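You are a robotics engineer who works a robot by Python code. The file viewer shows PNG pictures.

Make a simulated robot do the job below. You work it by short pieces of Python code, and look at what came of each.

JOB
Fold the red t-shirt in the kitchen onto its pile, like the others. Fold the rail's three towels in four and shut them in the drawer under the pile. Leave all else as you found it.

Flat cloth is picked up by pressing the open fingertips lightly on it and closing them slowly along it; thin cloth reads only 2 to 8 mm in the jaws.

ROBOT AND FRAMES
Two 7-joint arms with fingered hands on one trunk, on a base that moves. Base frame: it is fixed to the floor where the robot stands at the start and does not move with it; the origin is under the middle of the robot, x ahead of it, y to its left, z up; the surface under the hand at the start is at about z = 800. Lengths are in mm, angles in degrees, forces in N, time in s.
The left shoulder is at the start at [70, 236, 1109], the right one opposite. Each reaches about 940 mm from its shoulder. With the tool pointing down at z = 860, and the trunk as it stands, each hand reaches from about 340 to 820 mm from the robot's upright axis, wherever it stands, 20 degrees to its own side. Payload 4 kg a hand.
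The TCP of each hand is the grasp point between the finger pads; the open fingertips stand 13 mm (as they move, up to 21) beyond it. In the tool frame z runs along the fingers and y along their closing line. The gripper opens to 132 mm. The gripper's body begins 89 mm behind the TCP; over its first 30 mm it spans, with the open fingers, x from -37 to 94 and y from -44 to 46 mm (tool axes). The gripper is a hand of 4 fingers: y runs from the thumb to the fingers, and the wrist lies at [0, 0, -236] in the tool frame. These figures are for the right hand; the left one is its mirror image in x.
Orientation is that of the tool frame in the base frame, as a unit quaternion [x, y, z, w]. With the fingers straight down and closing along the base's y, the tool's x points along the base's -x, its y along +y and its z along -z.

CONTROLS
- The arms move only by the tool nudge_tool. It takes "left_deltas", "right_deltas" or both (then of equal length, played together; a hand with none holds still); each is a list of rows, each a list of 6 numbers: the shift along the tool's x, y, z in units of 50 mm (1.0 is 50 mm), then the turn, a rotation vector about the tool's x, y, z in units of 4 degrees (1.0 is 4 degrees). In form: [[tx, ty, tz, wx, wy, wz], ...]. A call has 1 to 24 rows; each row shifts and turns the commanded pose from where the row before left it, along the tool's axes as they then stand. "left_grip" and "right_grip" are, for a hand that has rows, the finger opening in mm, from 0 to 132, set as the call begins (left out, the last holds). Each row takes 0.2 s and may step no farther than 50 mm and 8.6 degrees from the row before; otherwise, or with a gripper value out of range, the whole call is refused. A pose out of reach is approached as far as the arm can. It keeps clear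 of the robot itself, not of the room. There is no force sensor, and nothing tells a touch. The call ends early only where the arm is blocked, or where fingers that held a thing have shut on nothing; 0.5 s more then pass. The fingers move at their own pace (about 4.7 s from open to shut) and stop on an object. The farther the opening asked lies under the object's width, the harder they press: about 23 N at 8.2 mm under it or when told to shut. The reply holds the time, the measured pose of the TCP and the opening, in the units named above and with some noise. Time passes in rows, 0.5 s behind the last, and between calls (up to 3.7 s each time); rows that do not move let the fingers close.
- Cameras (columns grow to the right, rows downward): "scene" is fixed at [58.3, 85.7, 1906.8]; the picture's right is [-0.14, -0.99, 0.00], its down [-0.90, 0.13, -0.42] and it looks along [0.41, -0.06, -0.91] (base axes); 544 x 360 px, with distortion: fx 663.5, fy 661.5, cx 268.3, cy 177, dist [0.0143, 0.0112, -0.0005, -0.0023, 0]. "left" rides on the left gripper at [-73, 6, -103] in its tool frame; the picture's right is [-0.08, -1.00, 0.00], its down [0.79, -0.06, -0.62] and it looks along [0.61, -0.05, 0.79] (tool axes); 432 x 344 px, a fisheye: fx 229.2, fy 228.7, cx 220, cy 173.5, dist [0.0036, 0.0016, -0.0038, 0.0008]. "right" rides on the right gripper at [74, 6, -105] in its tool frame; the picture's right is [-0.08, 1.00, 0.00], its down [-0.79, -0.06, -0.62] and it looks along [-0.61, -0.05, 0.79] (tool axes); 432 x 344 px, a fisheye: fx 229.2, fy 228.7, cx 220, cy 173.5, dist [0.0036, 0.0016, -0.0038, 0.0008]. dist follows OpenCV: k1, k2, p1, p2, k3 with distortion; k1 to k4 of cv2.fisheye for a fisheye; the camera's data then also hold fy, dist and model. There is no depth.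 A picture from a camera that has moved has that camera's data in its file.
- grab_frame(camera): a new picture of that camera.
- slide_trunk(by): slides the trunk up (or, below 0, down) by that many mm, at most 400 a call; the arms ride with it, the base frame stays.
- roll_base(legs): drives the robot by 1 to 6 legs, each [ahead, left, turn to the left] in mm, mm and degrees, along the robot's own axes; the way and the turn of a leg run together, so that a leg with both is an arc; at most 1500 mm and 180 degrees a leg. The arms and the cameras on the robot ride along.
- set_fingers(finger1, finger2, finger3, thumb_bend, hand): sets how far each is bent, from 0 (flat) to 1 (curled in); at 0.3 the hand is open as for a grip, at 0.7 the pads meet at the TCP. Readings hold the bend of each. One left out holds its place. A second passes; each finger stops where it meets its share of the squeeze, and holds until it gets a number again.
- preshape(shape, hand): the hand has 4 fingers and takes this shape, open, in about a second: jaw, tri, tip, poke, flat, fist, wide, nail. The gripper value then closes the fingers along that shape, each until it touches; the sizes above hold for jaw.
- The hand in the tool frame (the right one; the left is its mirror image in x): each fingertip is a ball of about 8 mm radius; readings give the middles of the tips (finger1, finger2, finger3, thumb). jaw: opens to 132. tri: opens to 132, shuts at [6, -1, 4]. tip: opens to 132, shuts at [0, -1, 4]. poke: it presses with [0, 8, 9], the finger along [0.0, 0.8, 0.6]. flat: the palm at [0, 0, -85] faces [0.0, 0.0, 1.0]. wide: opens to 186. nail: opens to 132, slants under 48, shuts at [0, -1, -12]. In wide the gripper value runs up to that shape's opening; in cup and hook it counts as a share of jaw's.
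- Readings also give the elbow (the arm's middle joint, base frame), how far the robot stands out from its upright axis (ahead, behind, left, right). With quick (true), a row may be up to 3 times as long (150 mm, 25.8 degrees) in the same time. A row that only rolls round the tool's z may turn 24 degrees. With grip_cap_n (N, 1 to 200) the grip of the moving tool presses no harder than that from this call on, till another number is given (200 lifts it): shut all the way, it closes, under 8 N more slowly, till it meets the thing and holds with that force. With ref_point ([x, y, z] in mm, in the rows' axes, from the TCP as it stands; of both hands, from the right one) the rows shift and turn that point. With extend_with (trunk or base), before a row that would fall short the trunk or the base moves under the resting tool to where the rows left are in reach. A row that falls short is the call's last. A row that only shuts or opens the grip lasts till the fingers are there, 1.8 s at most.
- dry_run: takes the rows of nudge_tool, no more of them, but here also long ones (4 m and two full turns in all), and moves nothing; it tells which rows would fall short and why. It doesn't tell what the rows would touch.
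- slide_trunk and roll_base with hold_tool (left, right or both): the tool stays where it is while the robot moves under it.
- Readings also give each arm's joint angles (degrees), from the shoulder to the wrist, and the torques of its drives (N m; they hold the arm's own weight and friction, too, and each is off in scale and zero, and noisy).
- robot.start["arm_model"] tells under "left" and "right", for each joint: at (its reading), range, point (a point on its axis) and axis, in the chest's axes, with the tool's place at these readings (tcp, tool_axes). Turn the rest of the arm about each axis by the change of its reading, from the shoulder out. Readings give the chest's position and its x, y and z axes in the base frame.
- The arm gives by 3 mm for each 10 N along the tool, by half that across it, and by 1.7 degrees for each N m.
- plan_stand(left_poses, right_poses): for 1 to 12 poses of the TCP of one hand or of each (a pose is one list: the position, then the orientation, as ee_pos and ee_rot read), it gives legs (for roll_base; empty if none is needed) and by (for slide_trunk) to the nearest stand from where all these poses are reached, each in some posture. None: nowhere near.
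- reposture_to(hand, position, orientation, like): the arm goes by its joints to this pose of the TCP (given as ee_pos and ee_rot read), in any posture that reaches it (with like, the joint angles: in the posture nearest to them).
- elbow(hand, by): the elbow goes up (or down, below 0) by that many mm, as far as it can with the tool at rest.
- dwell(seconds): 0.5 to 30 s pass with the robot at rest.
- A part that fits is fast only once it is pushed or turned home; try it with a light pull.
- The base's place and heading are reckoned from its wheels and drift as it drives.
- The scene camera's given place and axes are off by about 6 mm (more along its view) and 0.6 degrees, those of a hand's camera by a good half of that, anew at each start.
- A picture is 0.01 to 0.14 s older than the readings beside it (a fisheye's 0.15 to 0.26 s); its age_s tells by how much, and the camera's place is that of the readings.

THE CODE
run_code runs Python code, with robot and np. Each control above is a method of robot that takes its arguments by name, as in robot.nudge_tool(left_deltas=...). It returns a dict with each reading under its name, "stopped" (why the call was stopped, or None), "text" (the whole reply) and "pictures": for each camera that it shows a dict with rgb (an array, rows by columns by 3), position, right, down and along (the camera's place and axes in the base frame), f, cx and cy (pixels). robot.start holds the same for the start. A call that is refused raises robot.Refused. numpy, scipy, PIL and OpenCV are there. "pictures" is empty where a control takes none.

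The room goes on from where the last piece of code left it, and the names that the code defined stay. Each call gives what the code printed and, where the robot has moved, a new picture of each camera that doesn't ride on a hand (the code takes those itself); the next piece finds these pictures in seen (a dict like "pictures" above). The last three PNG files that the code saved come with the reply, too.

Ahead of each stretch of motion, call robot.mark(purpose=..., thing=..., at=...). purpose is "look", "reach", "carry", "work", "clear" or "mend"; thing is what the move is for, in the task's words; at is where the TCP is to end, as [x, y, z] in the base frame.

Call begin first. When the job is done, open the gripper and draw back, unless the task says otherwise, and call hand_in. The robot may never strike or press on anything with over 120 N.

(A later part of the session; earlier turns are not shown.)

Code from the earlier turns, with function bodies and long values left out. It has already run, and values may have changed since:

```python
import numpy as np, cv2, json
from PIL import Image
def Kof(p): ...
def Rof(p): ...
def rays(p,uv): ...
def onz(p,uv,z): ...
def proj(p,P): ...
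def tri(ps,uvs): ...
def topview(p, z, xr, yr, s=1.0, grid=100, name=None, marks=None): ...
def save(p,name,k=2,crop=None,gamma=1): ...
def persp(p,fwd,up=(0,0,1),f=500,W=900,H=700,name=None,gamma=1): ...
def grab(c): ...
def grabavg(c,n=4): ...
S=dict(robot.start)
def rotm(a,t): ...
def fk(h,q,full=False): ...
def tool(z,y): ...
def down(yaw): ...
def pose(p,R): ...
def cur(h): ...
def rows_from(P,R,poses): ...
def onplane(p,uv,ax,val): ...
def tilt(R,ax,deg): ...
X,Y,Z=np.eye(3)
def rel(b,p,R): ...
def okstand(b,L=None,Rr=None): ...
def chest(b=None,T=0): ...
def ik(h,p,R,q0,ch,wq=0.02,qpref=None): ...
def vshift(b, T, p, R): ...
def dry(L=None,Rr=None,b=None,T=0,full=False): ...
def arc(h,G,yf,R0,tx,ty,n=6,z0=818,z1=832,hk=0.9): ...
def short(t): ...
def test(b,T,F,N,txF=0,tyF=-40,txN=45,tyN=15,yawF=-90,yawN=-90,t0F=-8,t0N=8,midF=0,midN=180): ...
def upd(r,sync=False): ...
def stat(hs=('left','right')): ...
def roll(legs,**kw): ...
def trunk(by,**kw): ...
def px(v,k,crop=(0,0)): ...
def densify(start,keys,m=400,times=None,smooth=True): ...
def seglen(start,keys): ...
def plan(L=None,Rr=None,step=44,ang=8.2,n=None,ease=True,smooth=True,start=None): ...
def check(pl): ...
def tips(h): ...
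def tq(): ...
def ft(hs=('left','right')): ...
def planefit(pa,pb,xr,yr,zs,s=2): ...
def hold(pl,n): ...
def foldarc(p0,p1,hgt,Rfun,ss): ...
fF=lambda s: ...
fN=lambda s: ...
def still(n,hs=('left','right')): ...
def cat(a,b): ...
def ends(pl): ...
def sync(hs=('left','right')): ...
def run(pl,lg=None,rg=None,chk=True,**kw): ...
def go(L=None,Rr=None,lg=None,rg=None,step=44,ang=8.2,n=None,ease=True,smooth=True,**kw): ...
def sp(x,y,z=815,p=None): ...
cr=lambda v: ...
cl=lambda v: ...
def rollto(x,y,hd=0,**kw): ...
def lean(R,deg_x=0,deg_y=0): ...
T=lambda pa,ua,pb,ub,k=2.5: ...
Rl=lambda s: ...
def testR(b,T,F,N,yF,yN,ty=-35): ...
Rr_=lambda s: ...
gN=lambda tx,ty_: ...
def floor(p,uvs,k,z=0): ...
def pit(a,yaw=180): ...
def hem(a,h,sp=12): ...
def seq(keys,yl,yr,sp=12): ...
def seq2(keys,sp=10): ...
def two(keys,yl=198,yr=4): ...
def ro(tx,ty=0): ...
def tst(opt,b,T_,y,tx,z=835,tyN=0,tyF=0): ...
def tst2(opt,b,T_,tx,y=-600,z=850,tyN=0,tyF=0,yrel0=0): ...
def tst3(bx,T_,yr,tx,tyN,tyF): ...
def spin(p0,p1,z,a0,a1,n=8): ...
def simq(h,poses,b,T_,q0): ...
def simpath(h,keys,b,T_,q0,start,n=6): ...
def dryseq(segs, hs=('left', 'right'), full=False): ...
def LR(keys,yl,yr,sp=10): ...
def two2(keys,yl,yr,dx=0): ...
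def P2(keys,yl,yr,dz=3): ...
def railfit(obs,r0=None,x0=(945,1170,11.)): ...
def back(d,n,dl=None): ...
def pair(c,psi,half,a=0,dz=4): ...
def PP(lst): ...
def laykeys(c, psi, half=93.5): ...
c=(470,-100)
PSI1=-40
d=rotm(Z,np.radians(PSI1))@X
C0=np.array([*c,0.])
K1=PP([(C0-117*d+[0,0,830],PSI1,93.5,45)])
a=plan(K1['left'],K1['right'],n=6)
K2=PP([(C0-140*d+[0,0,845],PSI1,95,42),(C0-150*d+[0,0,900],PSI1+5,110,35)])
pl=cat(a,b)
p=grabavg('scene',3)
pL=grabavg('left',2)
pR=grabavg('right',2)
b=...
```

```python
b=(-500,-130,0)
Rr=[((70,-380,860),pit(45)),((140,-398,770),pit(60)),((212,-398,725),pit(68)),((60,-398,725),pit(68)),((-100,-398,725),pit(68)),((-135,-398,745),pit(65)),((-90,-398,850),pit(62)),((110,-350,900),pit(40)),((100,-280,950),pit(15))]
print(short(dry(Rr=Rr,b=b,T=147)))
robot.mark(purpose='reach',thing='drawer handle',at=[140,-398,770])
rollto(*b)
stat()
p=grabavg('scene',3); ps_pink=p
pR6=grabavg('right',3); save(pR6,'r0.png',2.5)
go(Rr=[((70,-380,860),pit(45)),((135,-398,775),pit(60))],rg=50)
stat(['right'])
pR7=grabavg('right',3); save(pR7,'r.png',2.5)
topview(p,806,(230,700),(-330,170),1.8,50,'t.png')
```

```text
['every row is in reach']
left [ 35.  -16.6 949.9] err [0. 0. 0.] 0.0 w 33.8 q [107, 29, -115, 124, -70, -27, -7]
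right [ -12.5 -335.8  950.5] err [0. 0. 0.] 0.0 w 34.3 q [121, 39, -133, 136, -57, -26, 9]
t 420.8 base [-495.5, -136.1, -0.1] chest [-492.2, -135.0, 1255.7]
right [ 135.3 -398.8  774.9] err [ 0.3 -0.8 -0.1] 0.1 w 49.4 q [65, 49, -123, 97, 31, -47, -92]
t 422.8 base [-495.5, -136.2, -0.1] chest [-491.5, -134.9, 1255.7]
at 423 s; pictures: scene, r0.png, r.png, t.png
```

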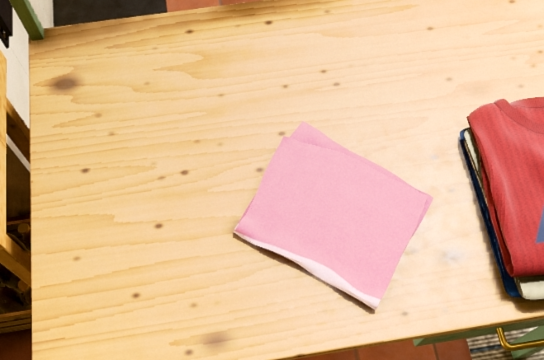

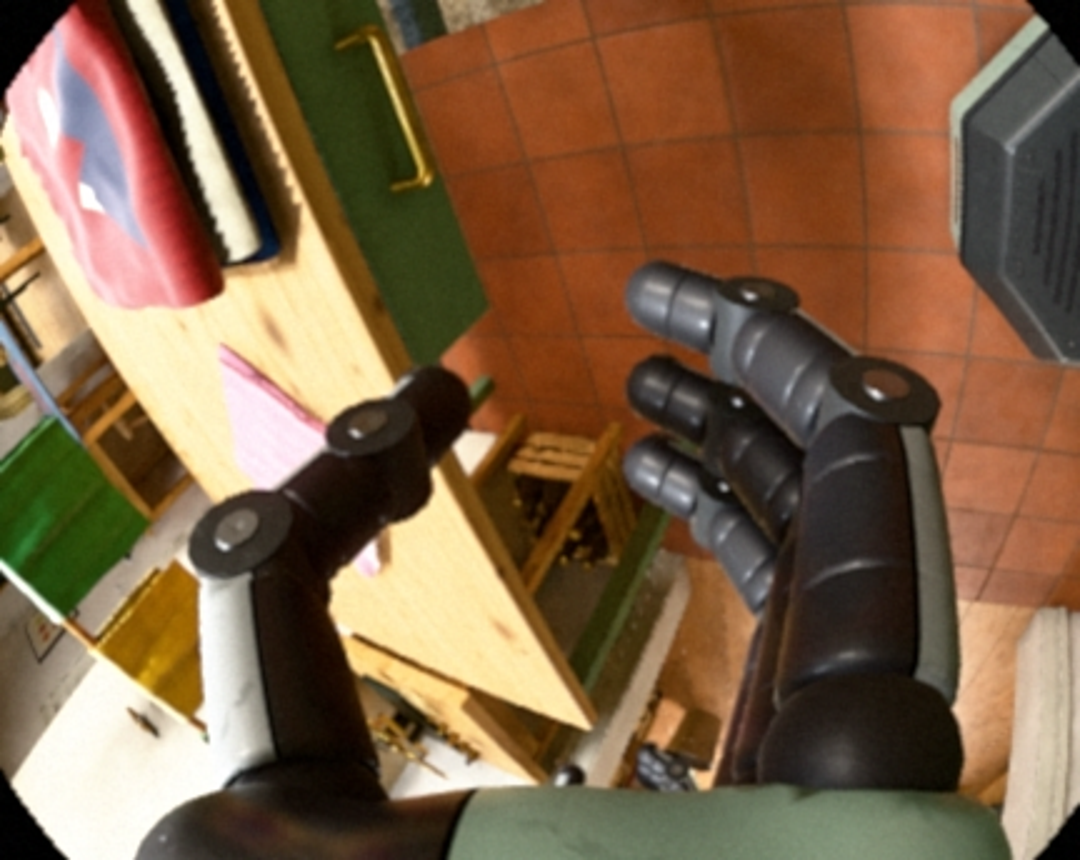

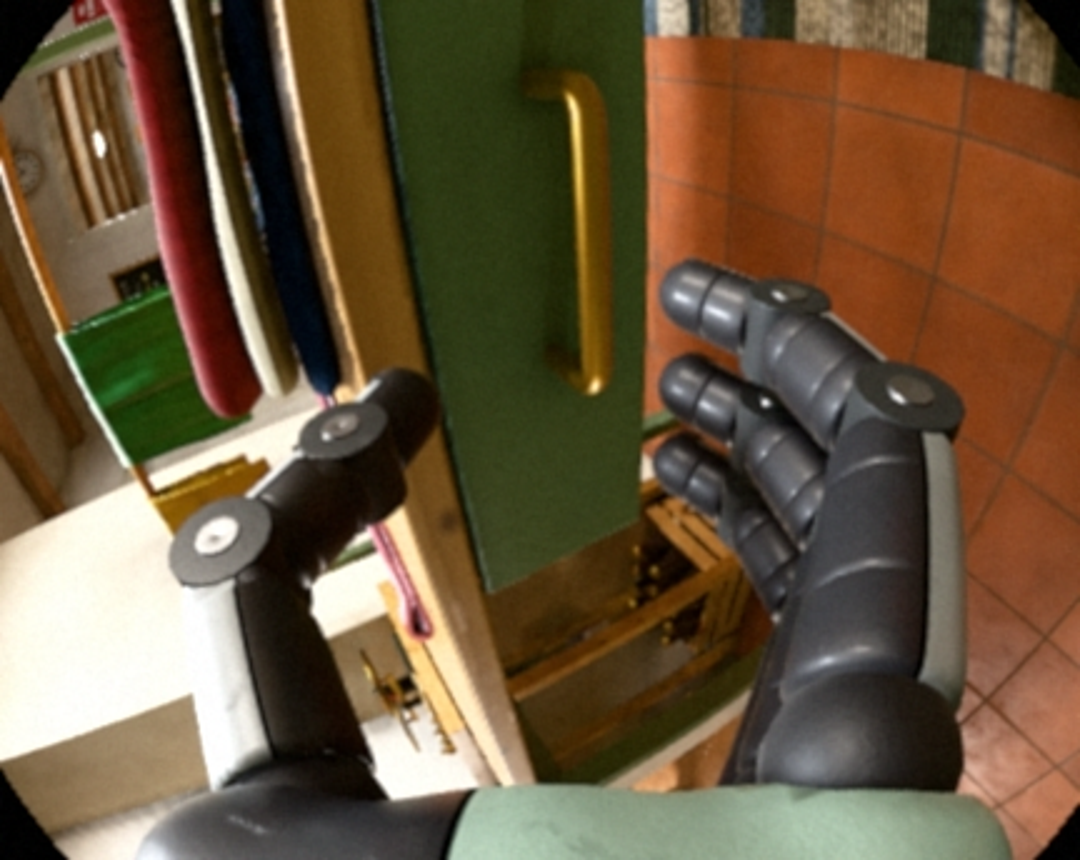

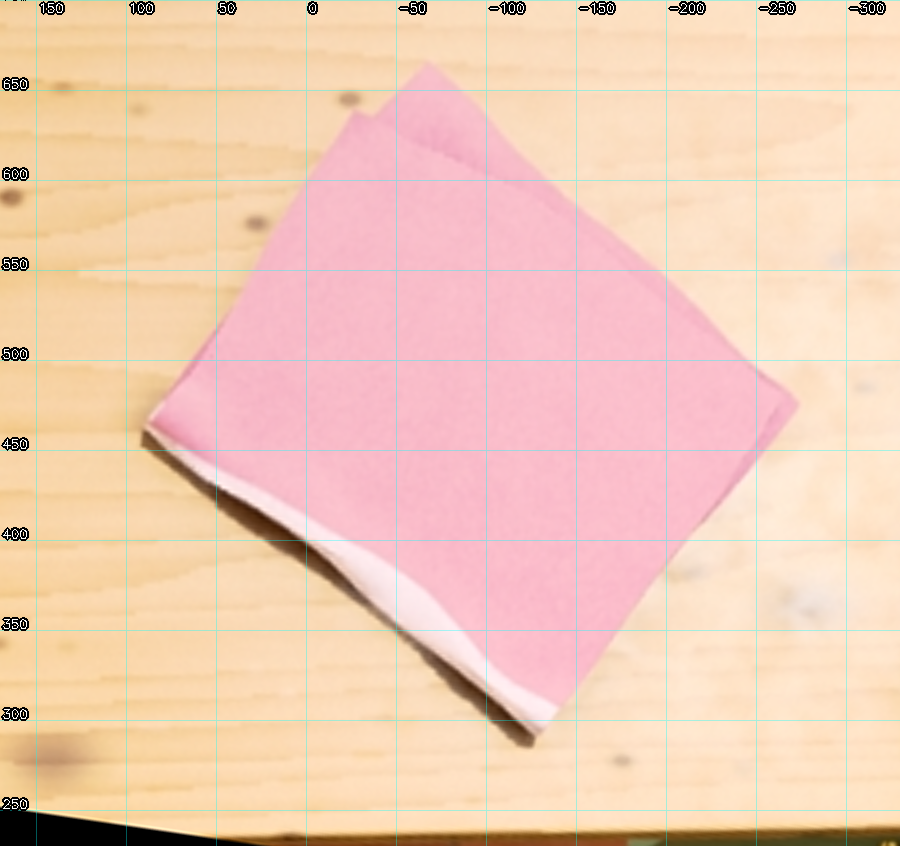

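```python
print(pR6['position'],pR7['position'])
for n,a_,b_ in [('Rbase',(340,45),(528,86)),('Rbend',(375,35),(587,92)),('Lbend',(426,180),(595,380)),('Lbase',(394,187),(555,360)),('BL',(488,305),(640,520))]:
    print(n,T(pR6,a_,pR7,b_))
for x in (200,205,210,215): print(x,onplane(pR7,[px(u,2.5) for u in [(572,230),(610,230),(587,92),(595,380)]],0,x).tolist(),onplane(pR6,[px((400,105),2.5)],0,x).tolist())
for x in (238,243,248): print(x,onplane(pR7,[px(u,2.5) for u in [(490,592),(640,520),(528,86),(555,360),(405,230),(647,230)]],0,x).tolist())
```

```text
[ -81.1 -407.8 1032.4] [  40.9 -473.3  821.7]
Rbase (array([ 240.5, -464.5,  720.1]), [3.3, 3.3])
Rbend (array([ 213.8, -460.9,  711.4]), [2.3, 2.3])
Lbend (array([ 213.3, -344.8,  715.8]), [2.6, 2.6])
Lbase (array([ 238.2, -346.4,  722.5]), [4.6, 4.6])
BL (array([ 238.6, -211.6,  671.8]), [3.9, 3.9])
200 [[200.0, -415.0, 728.0], [200.0, -411.0, 712.0], [200.0, -460.0, 719.0], [200.0, -352.0, 722.0]] [[200.0, -406.0, 730.0]]
205 [[205.0, -413.0, 725.0], [205.0, -409.0, 709.0], [205.0, -460.0, 715.0], [205.0, -349.0, 718.0]] [[205.0, -406.0, 725.0]]
210 [[210.0, -411.0, 722.0], [210.0, -407.0, 706.0], [210.0, -459.0, 712.0], [210.0, -345.0, 715.0]] [[210.0, -406.0, 720.0]]
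215 [[215.0, -409.0, 719.0], [215.0, -405.0, 702.0], [215.0, -459.0, 709.0], [215.0, -341.0, 712.0]] [[215.0, -406.0, 714.0]]
238 [[238.0, -209.0, 773.0], [238.0, -207.0, 668.0], [238.0, -462.0, 719.0], [238.0, -342.0, 718.0], [238.0, -418.0, 774.0], [238.0, -393.0, 666.0]]
243 [[243.0, -203.0, 772.0], [243.0, -200.0, 664.0], [243.0, -462.0, 717.0], [243.0, -339.0, 716.0], [243.0, -416.0, 772.0], [243.0, -390.0, 662.0]]
248 [[248.0, -196.0, 770.0], [248.0, -194.0, 660.0], [248.0, -461.0, 714.0], [248.0, -336.0, 713.0], [248.0, -415.0, 771.0], [248.0, -388.0, 658.0]]
at 423 s; pictures: none, as the robot has not moved
```

```python
robot.mark(purpose='reach',thing='drawer handle',at=[205,-403,718])
R68=pit(68)
go(Rr=[((170,-402,735),pit(66)),((205,-403,718),R68)],rg=44,step=22)
run(still(7,['right']),rg=0)
stat(['right']); print(S['right_fingertips'])
pR=grab('right'); save(pR,'r0.png',2.5)
robot.mark(purpose='work',thing='drawer',at=[5,-403,718])
go(Rr=[((185,-403,718),R68)],n=3)
stat(['right'])
```

```text
right [ 205.1 -403.   716.9] err [ 0.1  0.  -1.1] 0.2 w 10.1 q [56, 35, -122, 68, 37, -37, -86]
t 428.4 base [-495.5, -136.2, -0.1] chest [-490.6, -135.0, 1255.7]
[[22.4, 11.4, 4.2], [-0.3, 11.7, 5.0], [-23.8, 12.7, 5.4], [-0.5, -12.0, 2.1]]
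right [ 188.8 -402.8  717.4] err [ 3.8  0.2 -0.6] 0.2 w 9.6 q [55, 36, -123, 72, 40, -39, -88]
t 429.4 base [-495.4, -136.2, -0.1] chest [-489.3, -135.1, 1255.7]
at 429 s; pictures: scene, r0.png
```

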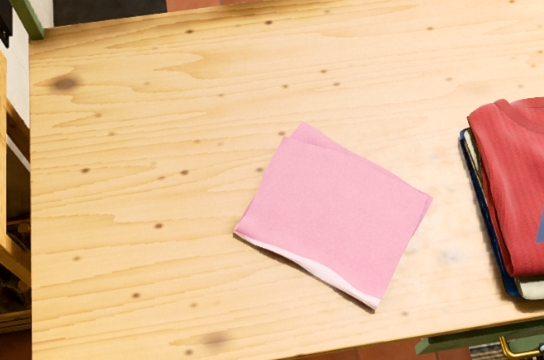

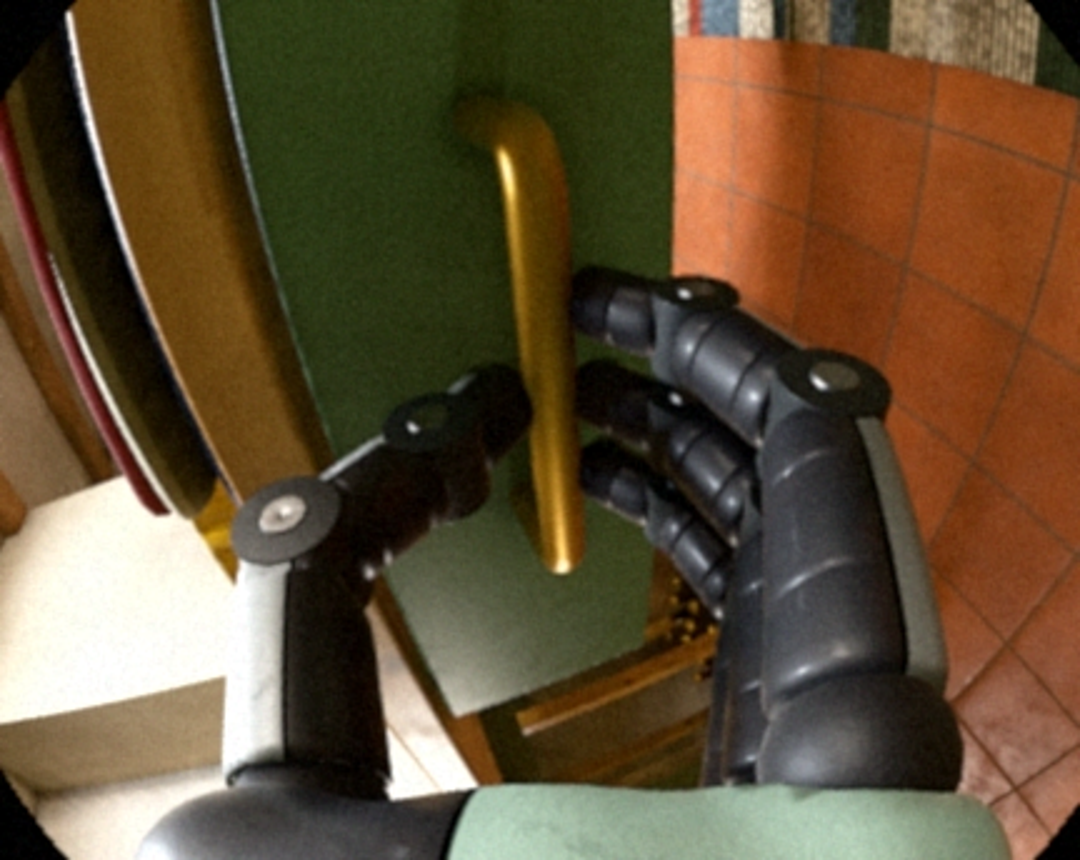

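```python
go(Rr=[((5,-403,718),R68)],step=25)
stat(['right']); print(S['right_fingertips'])
pR=grabavg('right',2); save(pR,'r.png',2.5)
pL=grabavg('left',2); save(pL,'l.png',2.5)
```

```text
STOPPED: stopped in row 7 (right hand): the held thing left the tool; the commanded pose is now the measured one
[] stopped in row 7 (right hand): the held thing left the tool; the commanded pose is now the measured one
Traceback (most recent call last):
  File "code147", line 2, in <module>
    go(Rr=[((5,-403,718),R68)],step=25)
    ~~^^^^^^^^^^^^^^^^^^^^^^^^^^^^^^^^^
  File "code33", line 22, in go
    return run(plan(L,Rr,step,ang,n,ease,smooth),lg,rg,**kw)
  File "code33", line 19, in run
    print(bad,r.get('stopped')); sync(); raise RuntimeError('stopped')
                                         ^^^^^^^^^^^^^^^^^^^^^^^^^^^^^
RuntimeError: stopped
at 431 s; pictures: scene
```

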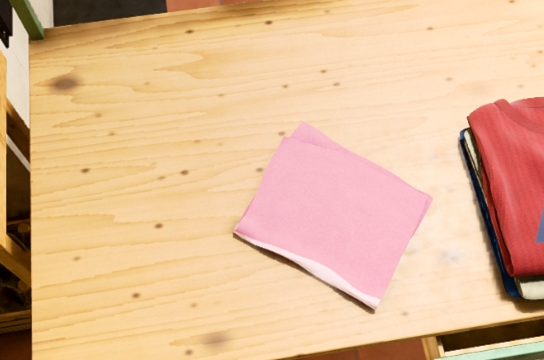

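```python
stat(['right']); print(S['right_fingertips'])
pR=grabavg('right',2); save(pR,'r.png',2.5)
pL=grabavg('left',2); save(pL,'l.png',2.5)
p=grabavg('scene',2); save(p,'s.png',6,(400,300,544,360))
```

```text
right [  53.5 -404.1  719.3] err [0. 0. 0.] 0.0 w 0.0 q [44, 45, -122, 90, 64, -40, -112]
t 430.9 base [-495.5, -136.2, -0.1] chest [-492.4, -135.0, 1255.7]
[[22.7, 4.2, 4.2], [-1.2, 8.2, 6.3], [-23.3, 4.2, 5.2], [-0.2, -4.8, 1.8]]
at 431 s; pictures: r.png, l.png, s.png
```

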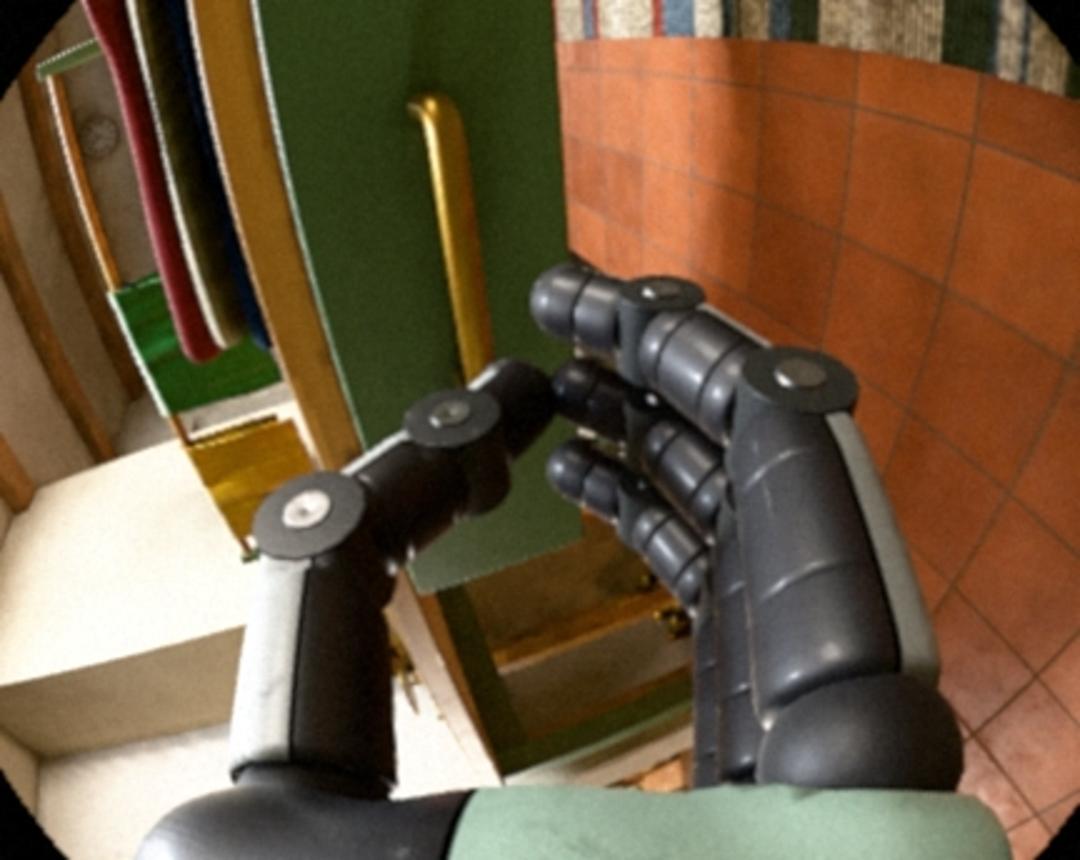

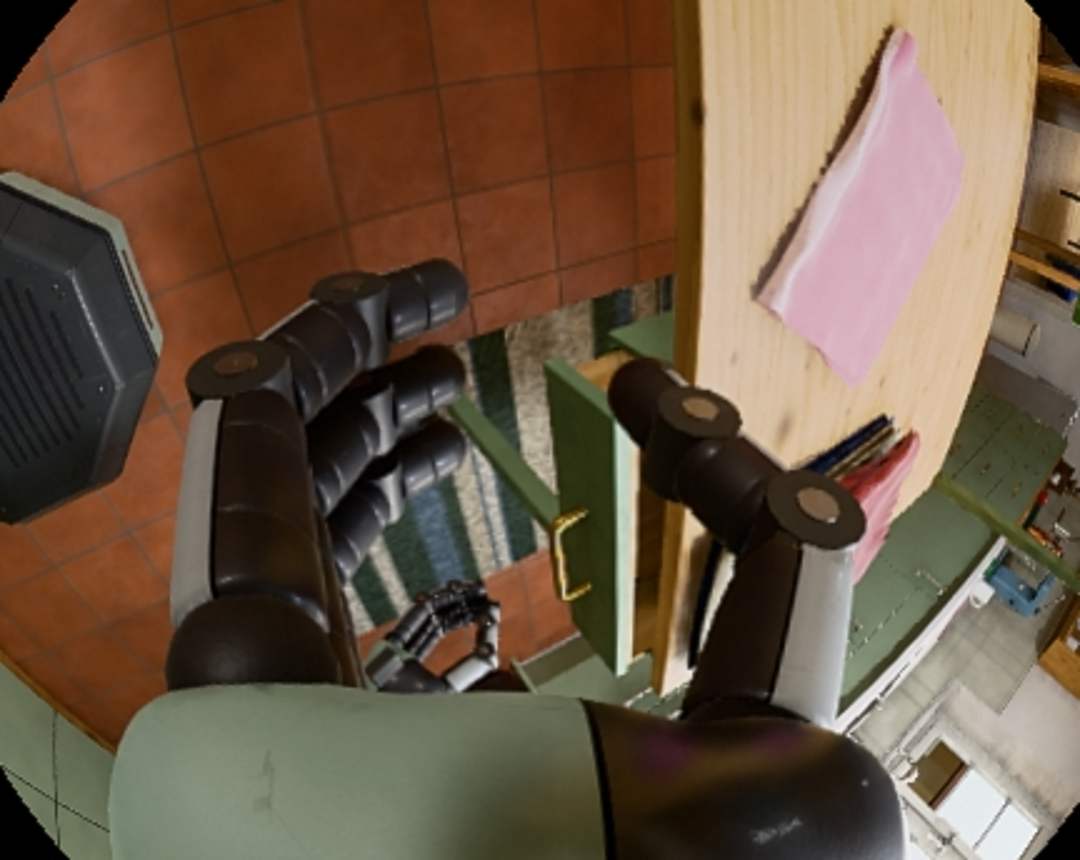

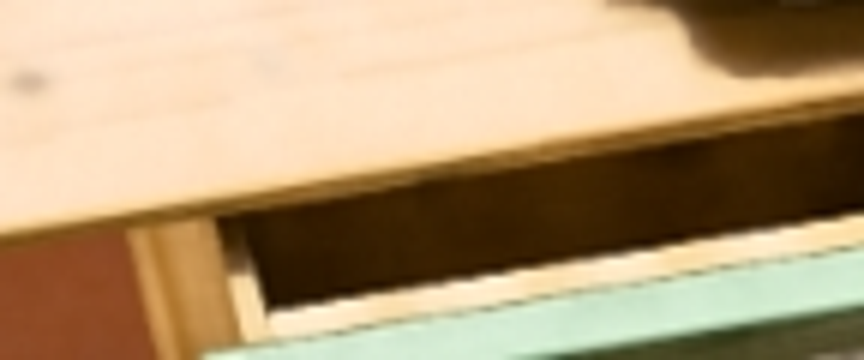

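```python
print('Rbend',T(pL,(562,597),pR,(437,105)))
print('left cam on z',onz(pL,[px((556,527),2.5),px((562,597),2.5)],712).round(0))
# apparent bar width, gripped vs now
for z in (719,):
    pass
def ang(p,a,b):
    r_=rays(p,[px(a,2.5),px(b,2.5)])[:,[0,2]]; r_/=np.linalg.norm(r_,axis=1)[:,None]; return np.degrees(np.arccos(r_[0]@r_[1])), r_.mean(0)/np.linalg.norm(r_.mean(0)), np.array(p['position'])[[0,2]]
print(ang(pR,(440,230),(477,230)),ang(pR7,(572,230),(610,230)))
print('front top/bottom angle',ang(pR,(300,230),(567,230)),ang(pR7,(405,230),(647,230)))
for x in (170,178,186,194): print(x,onplane(pR,[px(u,2.5) for u in [(300,230),(567,230),(418,597),(583,540),(412,106)]],0,x).tolist())
print(onz(p,[px((600,310),6)+np.array([400,300])],772))
```

```text
Rbend (array([ 145.7, -462.4,  710.5]), [6.1, 6.1])
left cam on z [[ 145. -339.  712.]
 [ 141. -449.  712.]]
(np.float64(3.720916776032965), array([ 0.98079418, -0.1950456 ]), array([-46.4, 753. ])) (np.float64(3.8989045230396133), array([ 0.84316531, -0.5376544 ]), array([ 40.9, 821.7]))
front top/bottom angle (np.float64(26.603377637130432), array([ 0.98776456, -0.15595246]), array([-46.4, 753. ])) (np.float64(24.574326611741036), array([ 0.89888673, -0.43818106]), array([ 40.9, 821.7]))
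170 [[170.0, -429.0, 769.0], [170.0, -404.0, 664.0], [170.0, -212.0, 772.0], [170.0, -212.0, 667.0], [170.0, -465.0, 720.0]]
178 [[178.0, -427.0, 770.0], [178.0, -401.0, 661.0], [178.0, -202.0, 773.0], [178.0, -202.0, 663.0], [178.0, -465.0, 719.0]]
186 [[186.0, -425.0, 771.0], [186.0, -398.0, 658.0], [186.0, -192.0, 774.0], [186.0, -192.0, 660.0], [186.0, -464.0, 718.0]]
194 [[194.0, -424.0, 771.0], [194.0, -396.0, 655.0], [194.0, -183.0, 774.0], [194.0, -183.0, 657.0], [194.0, -464.0, 717.0]]
[[ 198.63324171 -327.09785236  772.        ]]
at 431 s; pictures: none, as the robot has not moved
```

```python
R74=pit(74)
print(short(dry(Rr=[((150,-403,713),R74),((-110,-403,713),R74),((-140,-403,735),pit(70)),((-90,-398,850),pit(62)),((110,-350,900),pit(40)),((100,-280,950),pit(15))])))
robot.mark(purpose='mend',thing='drawer handle',at=[150,-403,713])
run(plan(Rr=[((110,-403,720),pit(72)),((151,-403,713),R74)],n=10),rg=36)
run(still(6,['right']),rg=0)
stat(['right']); print(S['right_fingertips'])
pR=grab('right'); save(pR,'r0.png',2.5)
```

```text
['every row is in reach']
right [ 152.9 -403.   712.6] err [ 1.9  0.  -0.4] 0.4 w 6.0 q [44, 36, -115, 70, 54, -34, -101]
t 436.4 base [-495.4, -136.2, -0.1] chest [-490.4, -134.9, 1255.7]
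[[23.3, 8.6, 5.1], [-0.7, 7.9, 5.1], [-23.4, 8.2, 4.6], [0.3, -13.4, 2.6]]
at 436 s; pictures: scene, r0.png
```

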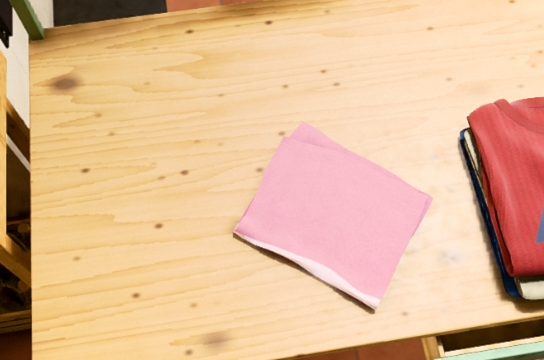

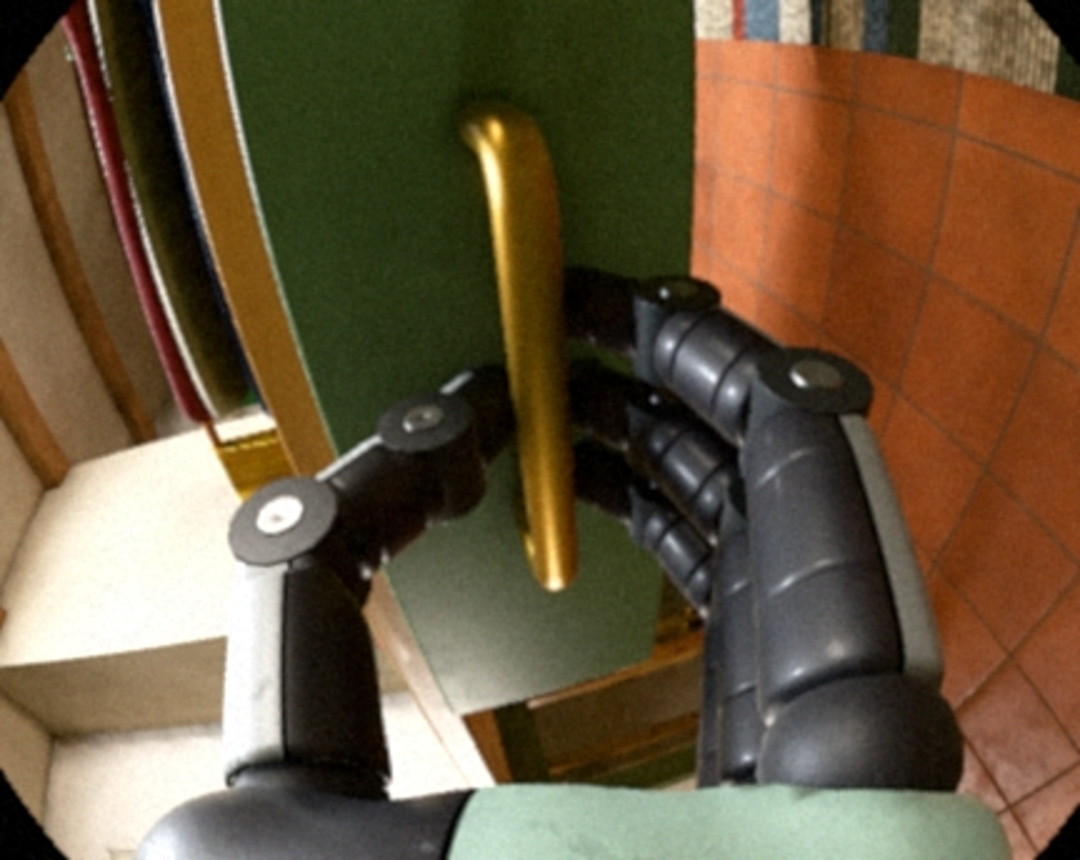

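```python
robot.mark(purpose='work',thing='drawer',at=[-15,-403,713])
go(Rr=[((-15,-403,713),R74)],step=14)
stat(['right']); print(S['right_fingertips'])
pL=grabavg('left',2); save(pL,'l.png',2.5)
p=grabavg('scene',2); save(p,'s.png',6,(400,300,544,360))
```

```text
right [ -12.1 -401.9  711.8] err [ 2.9  1.1 -1.2] 0.4 w 5.5 q [21, 45, -102, 89, 73, -24, -128]
t 439.3 base [-495.5, -136.1, -0.1] chest [-491.2, -134.6, 1256.2]
[[23.3, 8.6, 5.1], [-0.7, 7.9, 5.1], [-22.9, 8.8, 5.3], [0.3, -13.4, 2.6]]
at 439 s; pictures: scene, l.png, s.png
```

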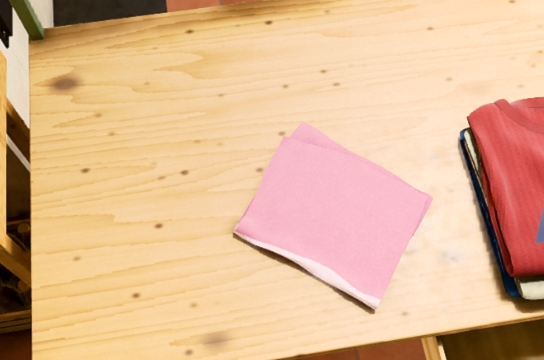

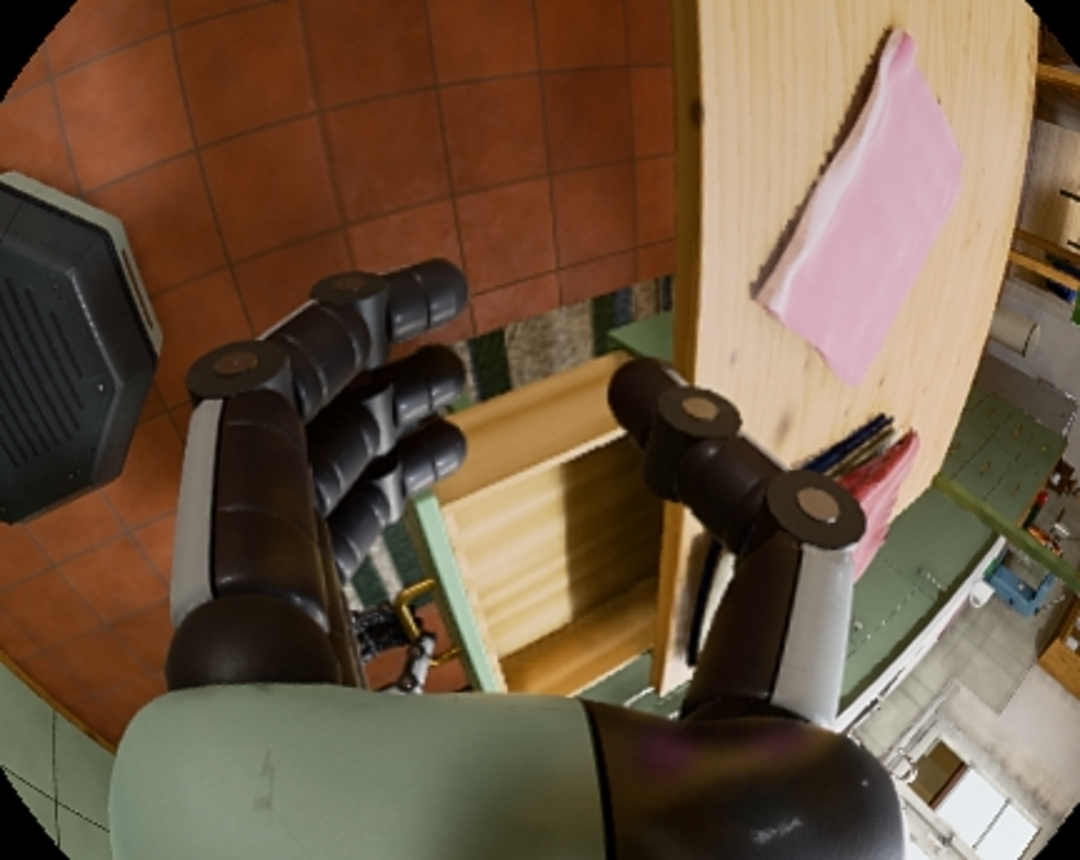

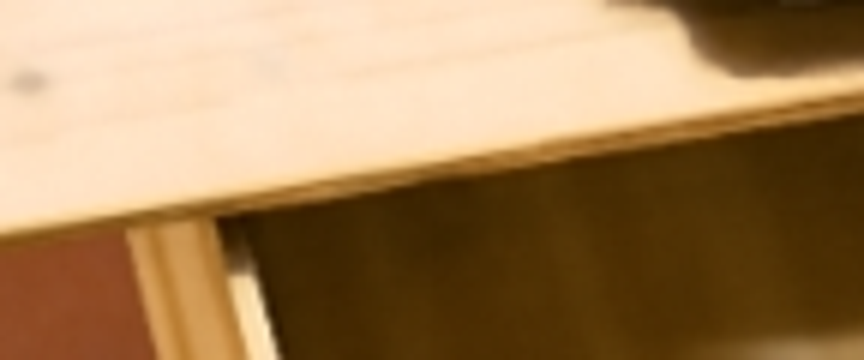

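```python
robot.mark(purpose='work',thing='drawer',at=[-110,-403,713])
for x in (-45,-70,-90,-110):
    run(plan(Rr=[((x,-403,713),R74)],n=3,ease=False))
    e=cur('right')[0][0]-x
    print(x,round(e,1),S['right_width'])
    if e>7: break
stat(['right'])
pL=grabavg('left',2); save(pL,'l.png',2.5); pLd=pL
```

```text
-45 2.3 5.5
-70 3.2 5.5
-90 3.0 5.5
-110 2.6 5.5
right [-107.4 -401.   711.7] err [ 2.6  2.  -1.3] 0.5 w 5.5 q [-4, 47, -81, 96, 73, -9, -139]
t 443.1 base [-495.5, -136.1, -0.1] chest [-491.7, -134.8, 1256.1]
at 443 s; pictures: scene, l.png
```

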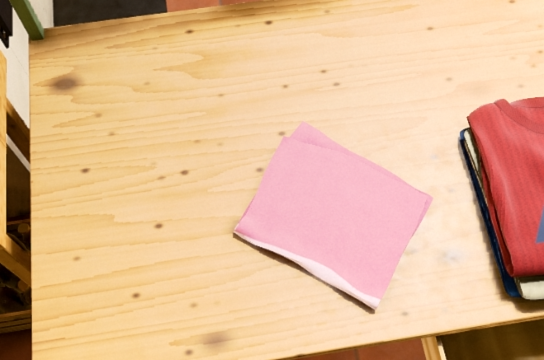

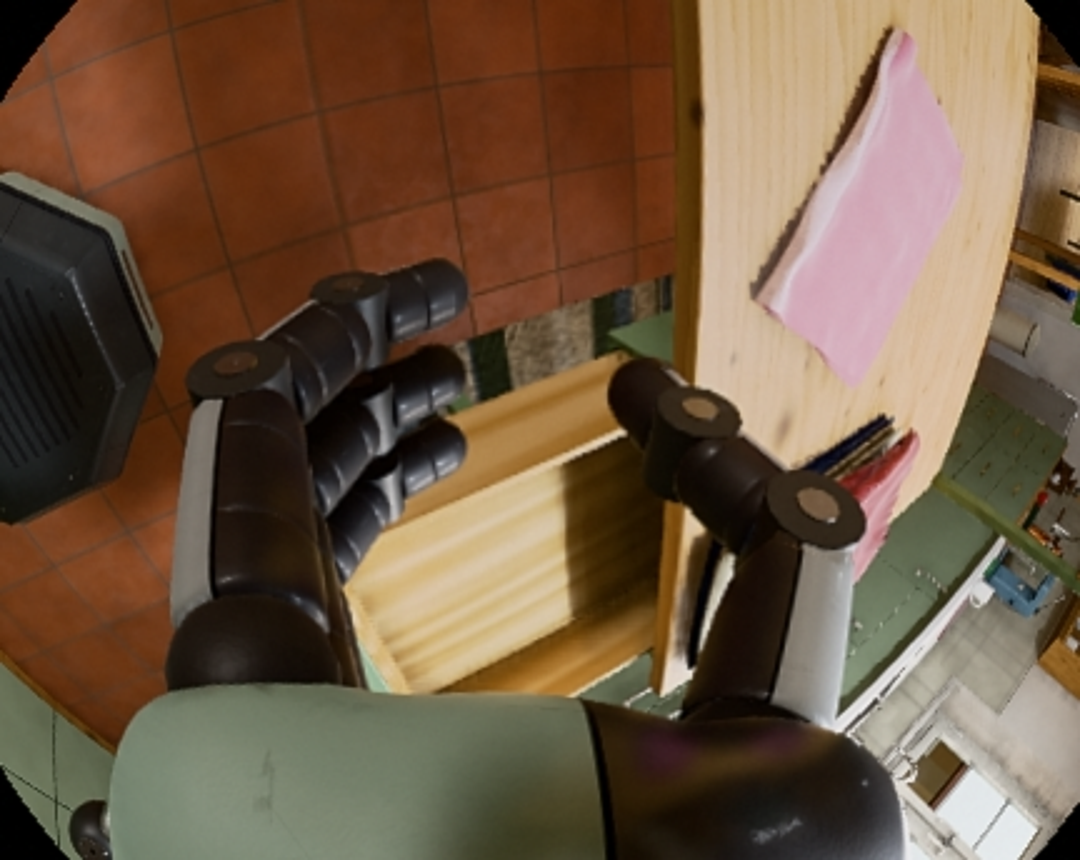

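```python
for xe in (-200,-250):
    print(xe,short(dry(Rr=[((xe,-403,713),R74),((xe-30,-403,730),pit(72)),((xe+10,-403,830),pit(70)),((0,-398,860),pit(60)),((130,-350,900),pit(40)),((100,-280,950),pit(15))])))
```

```text
-200 ['every row is in reach']
-250 ['every row is in reach']
at 443 s; pictures: scene
```

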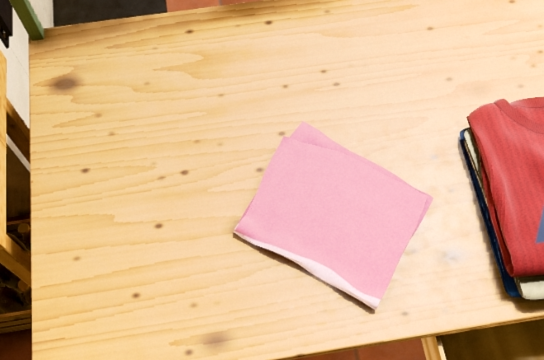

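```python
robot.mark(purpose='work',thing='drawer',at=[-230,-402,713])
for x in (-130,-150,-170,-190,-210,-230,-250):
    run(plan(Rr=[((x,-402,712.5),R74)],n=2,ease=False))
    e=cur('right')[0][0]-x
    print(x,round(e,1),S['right_width'])
    if e>6: break
stat(['right'])
pL=grabavg('left',2); save(pL,'l.png',2.5); pLd=pL
```

```text
-130 3.0 5.2
-150 13.7 4.2
right [-136.3 -401.1  711.9] err [13.7  0.9 -0.6] 0.5 w 4.2 q [-13, 46, -73, 97, 72, -3, -141]
t 444.7 base [-495.0, -136.1, -0.1] chest [-488.5, -134.5, 1256.7]
at 445 s; pictures: scene, l.png
```

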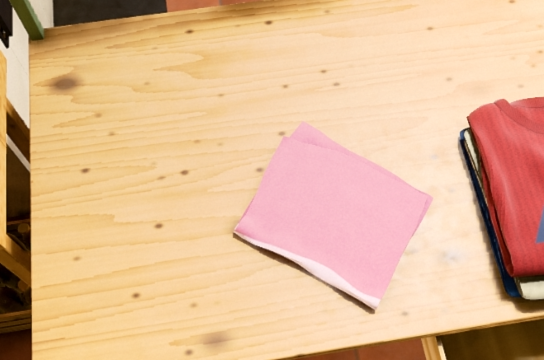

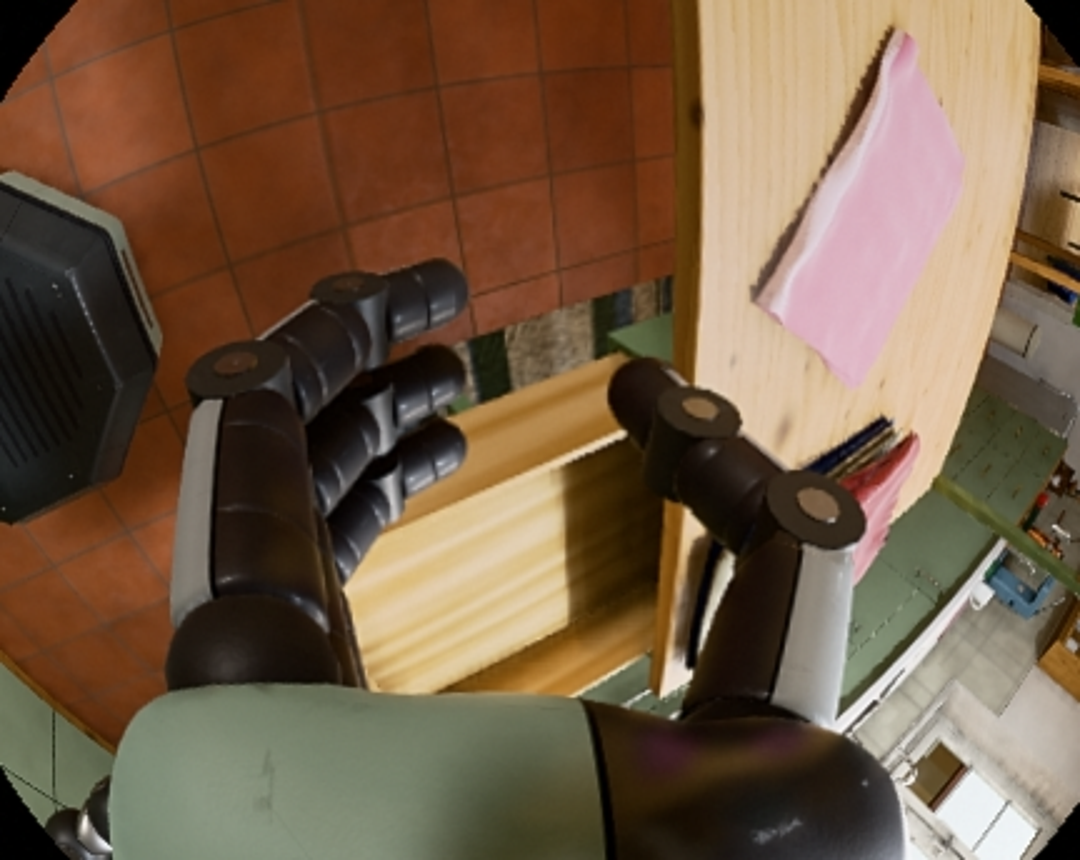

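```python
robot.mark(purpose='clear',thing='drawer handle',at=[100,-300,950])
run(hold(plan(Rr=[((-134,-402,712.5),R74)],n=1),5),rg=34)
pl=plan(Rr=[((-165,-402,724),pit(73)),((-165,-402,790),pit(70)),((-100,-400,850),pit(66)),((10,-395,870),pit(56)),((110,-370,905),pit(38))],step=40)
print(check(pl)); run(pl,rg=46)
stat()
pR8=grabavg('right',3); save(pR8,'r.png',2.5)
```

```text
(12, ['every row is in reach'])
left [ 35.9 -16.2 948.8] err [ 0.6  0.4 -0.9] 0.1 w 33.8 q [107, 29, -115, 124, -70, -27, -7]
right [ 111.2 -370.   904.1] err [ 1.2  0.  -0.9] 0.2 w 45.0 q [40, 46, -42, 112, -74, -55, -58]
t 450.3 base [-495.5, -136.2, -0.1] chest [-490.8, -134.6, 1255.9]
at 450 s; pictures: scene, r.png
```

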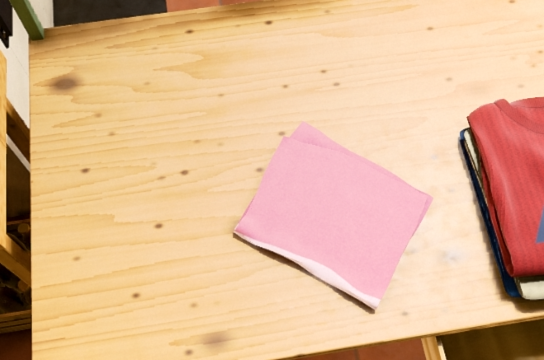

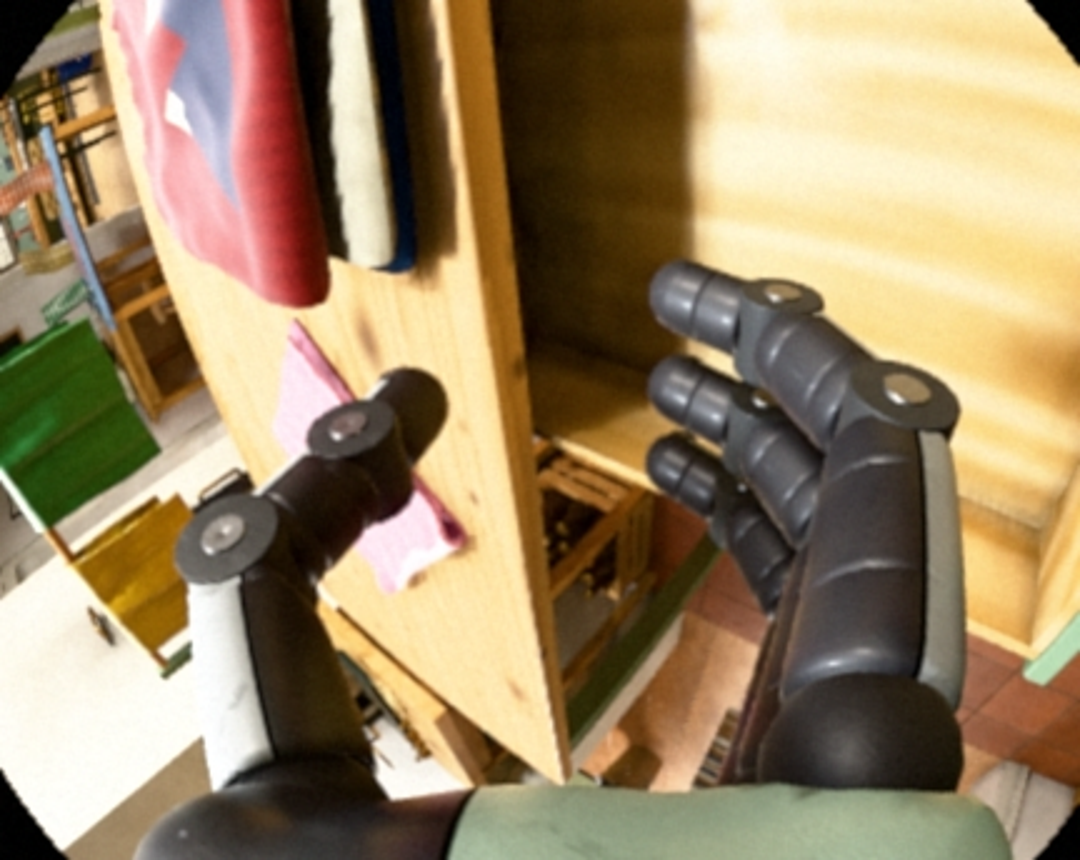

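```python
print('front top-left',onz(pR8,[px((1028,675),2.5),px((1042,684),2.5)],773).round(0))
for z in (745,755,765): print(z,'wall top',onz(pR8,[px(u,2.5) for u in [(1035,648),(545,435),(640,478)]],z).round(0).tolist(),'L:',onz(pLd,[px(u,2.5) for u in [(400,527),(620,437),(570,695),(650,652)]],z).round(0).tolist())
for z in (670,680,690): print(z,'floor',onz(pR8,[px(u,2.5) for u in [(1040,533),(530,340),(640,375),(505,100)]],z).round(0).tolist(),'L:',onz(pLd,[px(u,2.5) for u in [(440,690),(650,578)]],z).round(0).tolist())
save(pR8,'r.png',5,(185,0,300,200),.45)
print(S['right_elbow'],S['left_elbow'])
```

```text
front top-left [[ -86. -200.  773.]
 [ -97. -197.  773.]]
745 wall top [[-93.0, -191.0, 745.0], [259.0, -193.0, 745.0], [180.0, -192.0, 745.0]] L: [[11.0, -224.0, 745.0], [197.0, -232.0, 745.0], [121.0, -607.0, 745.0], [243.0, -618.0, 745.0]]
755 wall top [[-87.0, -202.0, 755.0], [250.0, -204.0, 755.0], [174.0, -202.0, 755.0]] L: [[10.0, -214.0, 755.0], [191.0, -222.0, 755.0], [116.0, -584.0, 755.0], [235.0, -595.0, 755.0]]
765 wall top [[-82.0, -212.0, 765.0], [241.0, -215.0, 765.0], [168.0, -213.0, 765.0]] L: [[10.0, -205.0, 765.0], [184.0, -212.0, 765.0], [112.0, -562.0, 765.0], [227.0, -572.0, 765.0]]
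670 floor [[-80.0, -209.0, 670.0], [333.0, -214.0, 670.0], [226.0, -215.0, 670.0], [332.0, -413.0, 670.0]] L: [[-19.0, -577.0, 670.0], [296.0, -573.0, 670.0]]
680 floor [[-76.0, -217.0, 680.0], [324.0, -222.0, 680.0], [220.0, -222.0, 680.0], [323.0, -414.0, 680.0]] L: [[-18.0, -560.0, 680.0], [288.0, -556.0, 680.0]]
690 floor [[-73.0, -225.0, 690.0], [315.0, -229.0, 690.0], [214.0, -229.0, 690.0], [313.0, -415.0, 690.0]] L: [[-18.0, -543.0, 690.0], [280.0, -540.0, 690.0]]
[-244.1, -605.0, 1075.0] [-115.9, 244.0, 1335.0]
at 450 s; pictures: r.png
```

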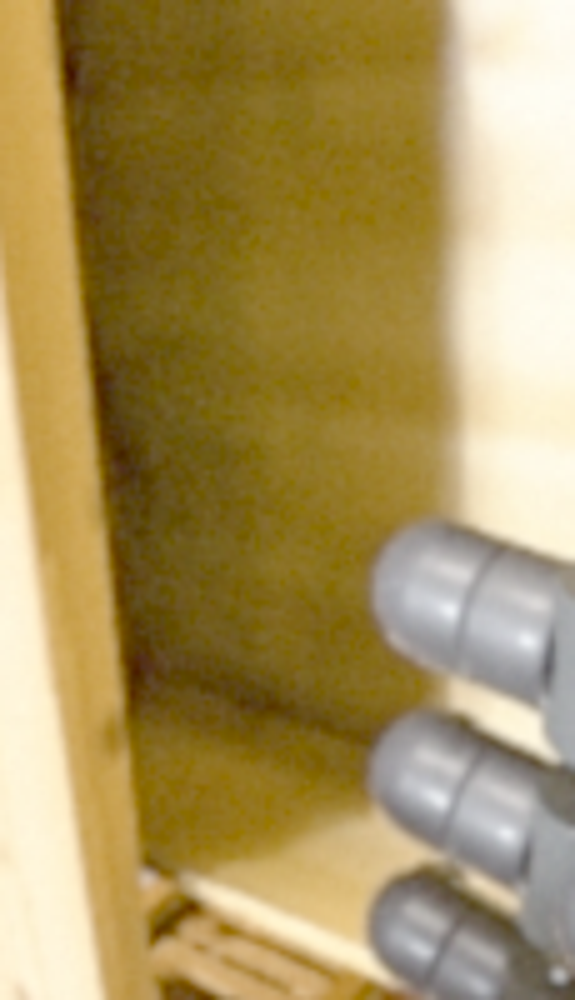

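```python
c2=(471,-84); PSI2=54
b=(-95,35,0)
pre={'left':[((430,120,950),pit(15,185))],'right':[((470,-170,950),pit(15,190))]}
s2=PP([((*c2,900),PSI2-5,86),((*c2,812),PSI2,83),((*c2,990),PSI2,83),((450,-60,1000),PSI2/2,83),((430,-40,1000),0,83)])
print(dryseq([(b,147,pre),(b,147,s2)]))
for bx,by in ((-400,-400),(-450,-400),(-400,-320),(-480,-330)):
  for T_ in (147,50):
    s3=PP([((-40,-403,900),0,83,5),((-55,-403,820),0,83,0),((0,-403,765),0,83,-12),((75,-403,705),0,83,-28),((110,-403,760),0,83,-20),((100,-403,880),0,83,0)])
    print(bx,by,T_,dryseq([(b,147,pre),(b,147,s2),((bx,by,0),T_,s3)]))
```

```text
['every row is in reach']
-400 -400 147 ['every row is in reach']
-400 -400 50 ['every row is in reach']
-450 -400 147 ['l:10 the arm would meet the other arm 14.0/2.0', 'r:10 the arm would meet the other arm 14.0/2.0']
-450 -400 50 ['every row is in reach']
-400 -320 147 ['every row is in reach']
-400 -320 50 ['every row is in reach']
-480 -330 147 ['l:10,11 joint 3 at its end (1 is at the  36.0/6.0', 'r:10,11 joint 3 at its end (1 is at the  20.0/3.0']
-480 -330 50 ['l:10,11 joint 3 at its end (1 is at the  18.0/3.0', 'r:10 the arm would meet the other arm 14.0/2.0']
at 450 s; pictures: scene
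```

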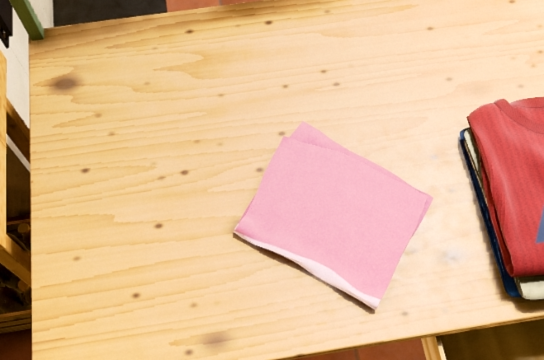

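```python
robot.mark(purpose='reach',thing='pink towel',at=[471,-84,815])
go(Rr=[((75,-340,950),pit(15,190))])
rollto(-95,35,0)
K=PP([((*c2,885),PSI2,84)])
pl=plan([((410,60,940),pit(12,205))]+K['left'],[((510,-150,930),pit(8,212))]+K['right']); print(check(pl))
run(pl,lg=50,rg=50)
stat()
pL=grabavg('left',2);pR=grabavg('right',2)
mk=[K['left'][0][0],K['right'][0][0]]
a=topview(pL,803,(250,700),(-330,150),1.5,50,marks=mk);b_=topview(pR,809,(250,700),(-330,150),1.5,50,marks=mk)
Image.fromarray(np.hstack([a,b_])).save('t.png')
save(pL,'l.png',2.5);save(pR,'r.png',2.5)
```

```text
(10, ['every row is in reach'])
left [403.5 -34.6 886. ] err [0.5 0.  1. ] 0.4 w 48.9 q [98, -2, -112, 83, -69, 10, 50]
right [ 537.7 -134.5  889.2] err [-1.3 -1.1  0.2] 0.3 w 48.6 q [99, 18, -118, 69, -68, 17, -93]
t 457.8 base [-98.0, 32.4, -0.5] chest [-93.8, 32.5, 1254.4]
at 458 s; pictures: scene, t.png, l.png, r.png
```

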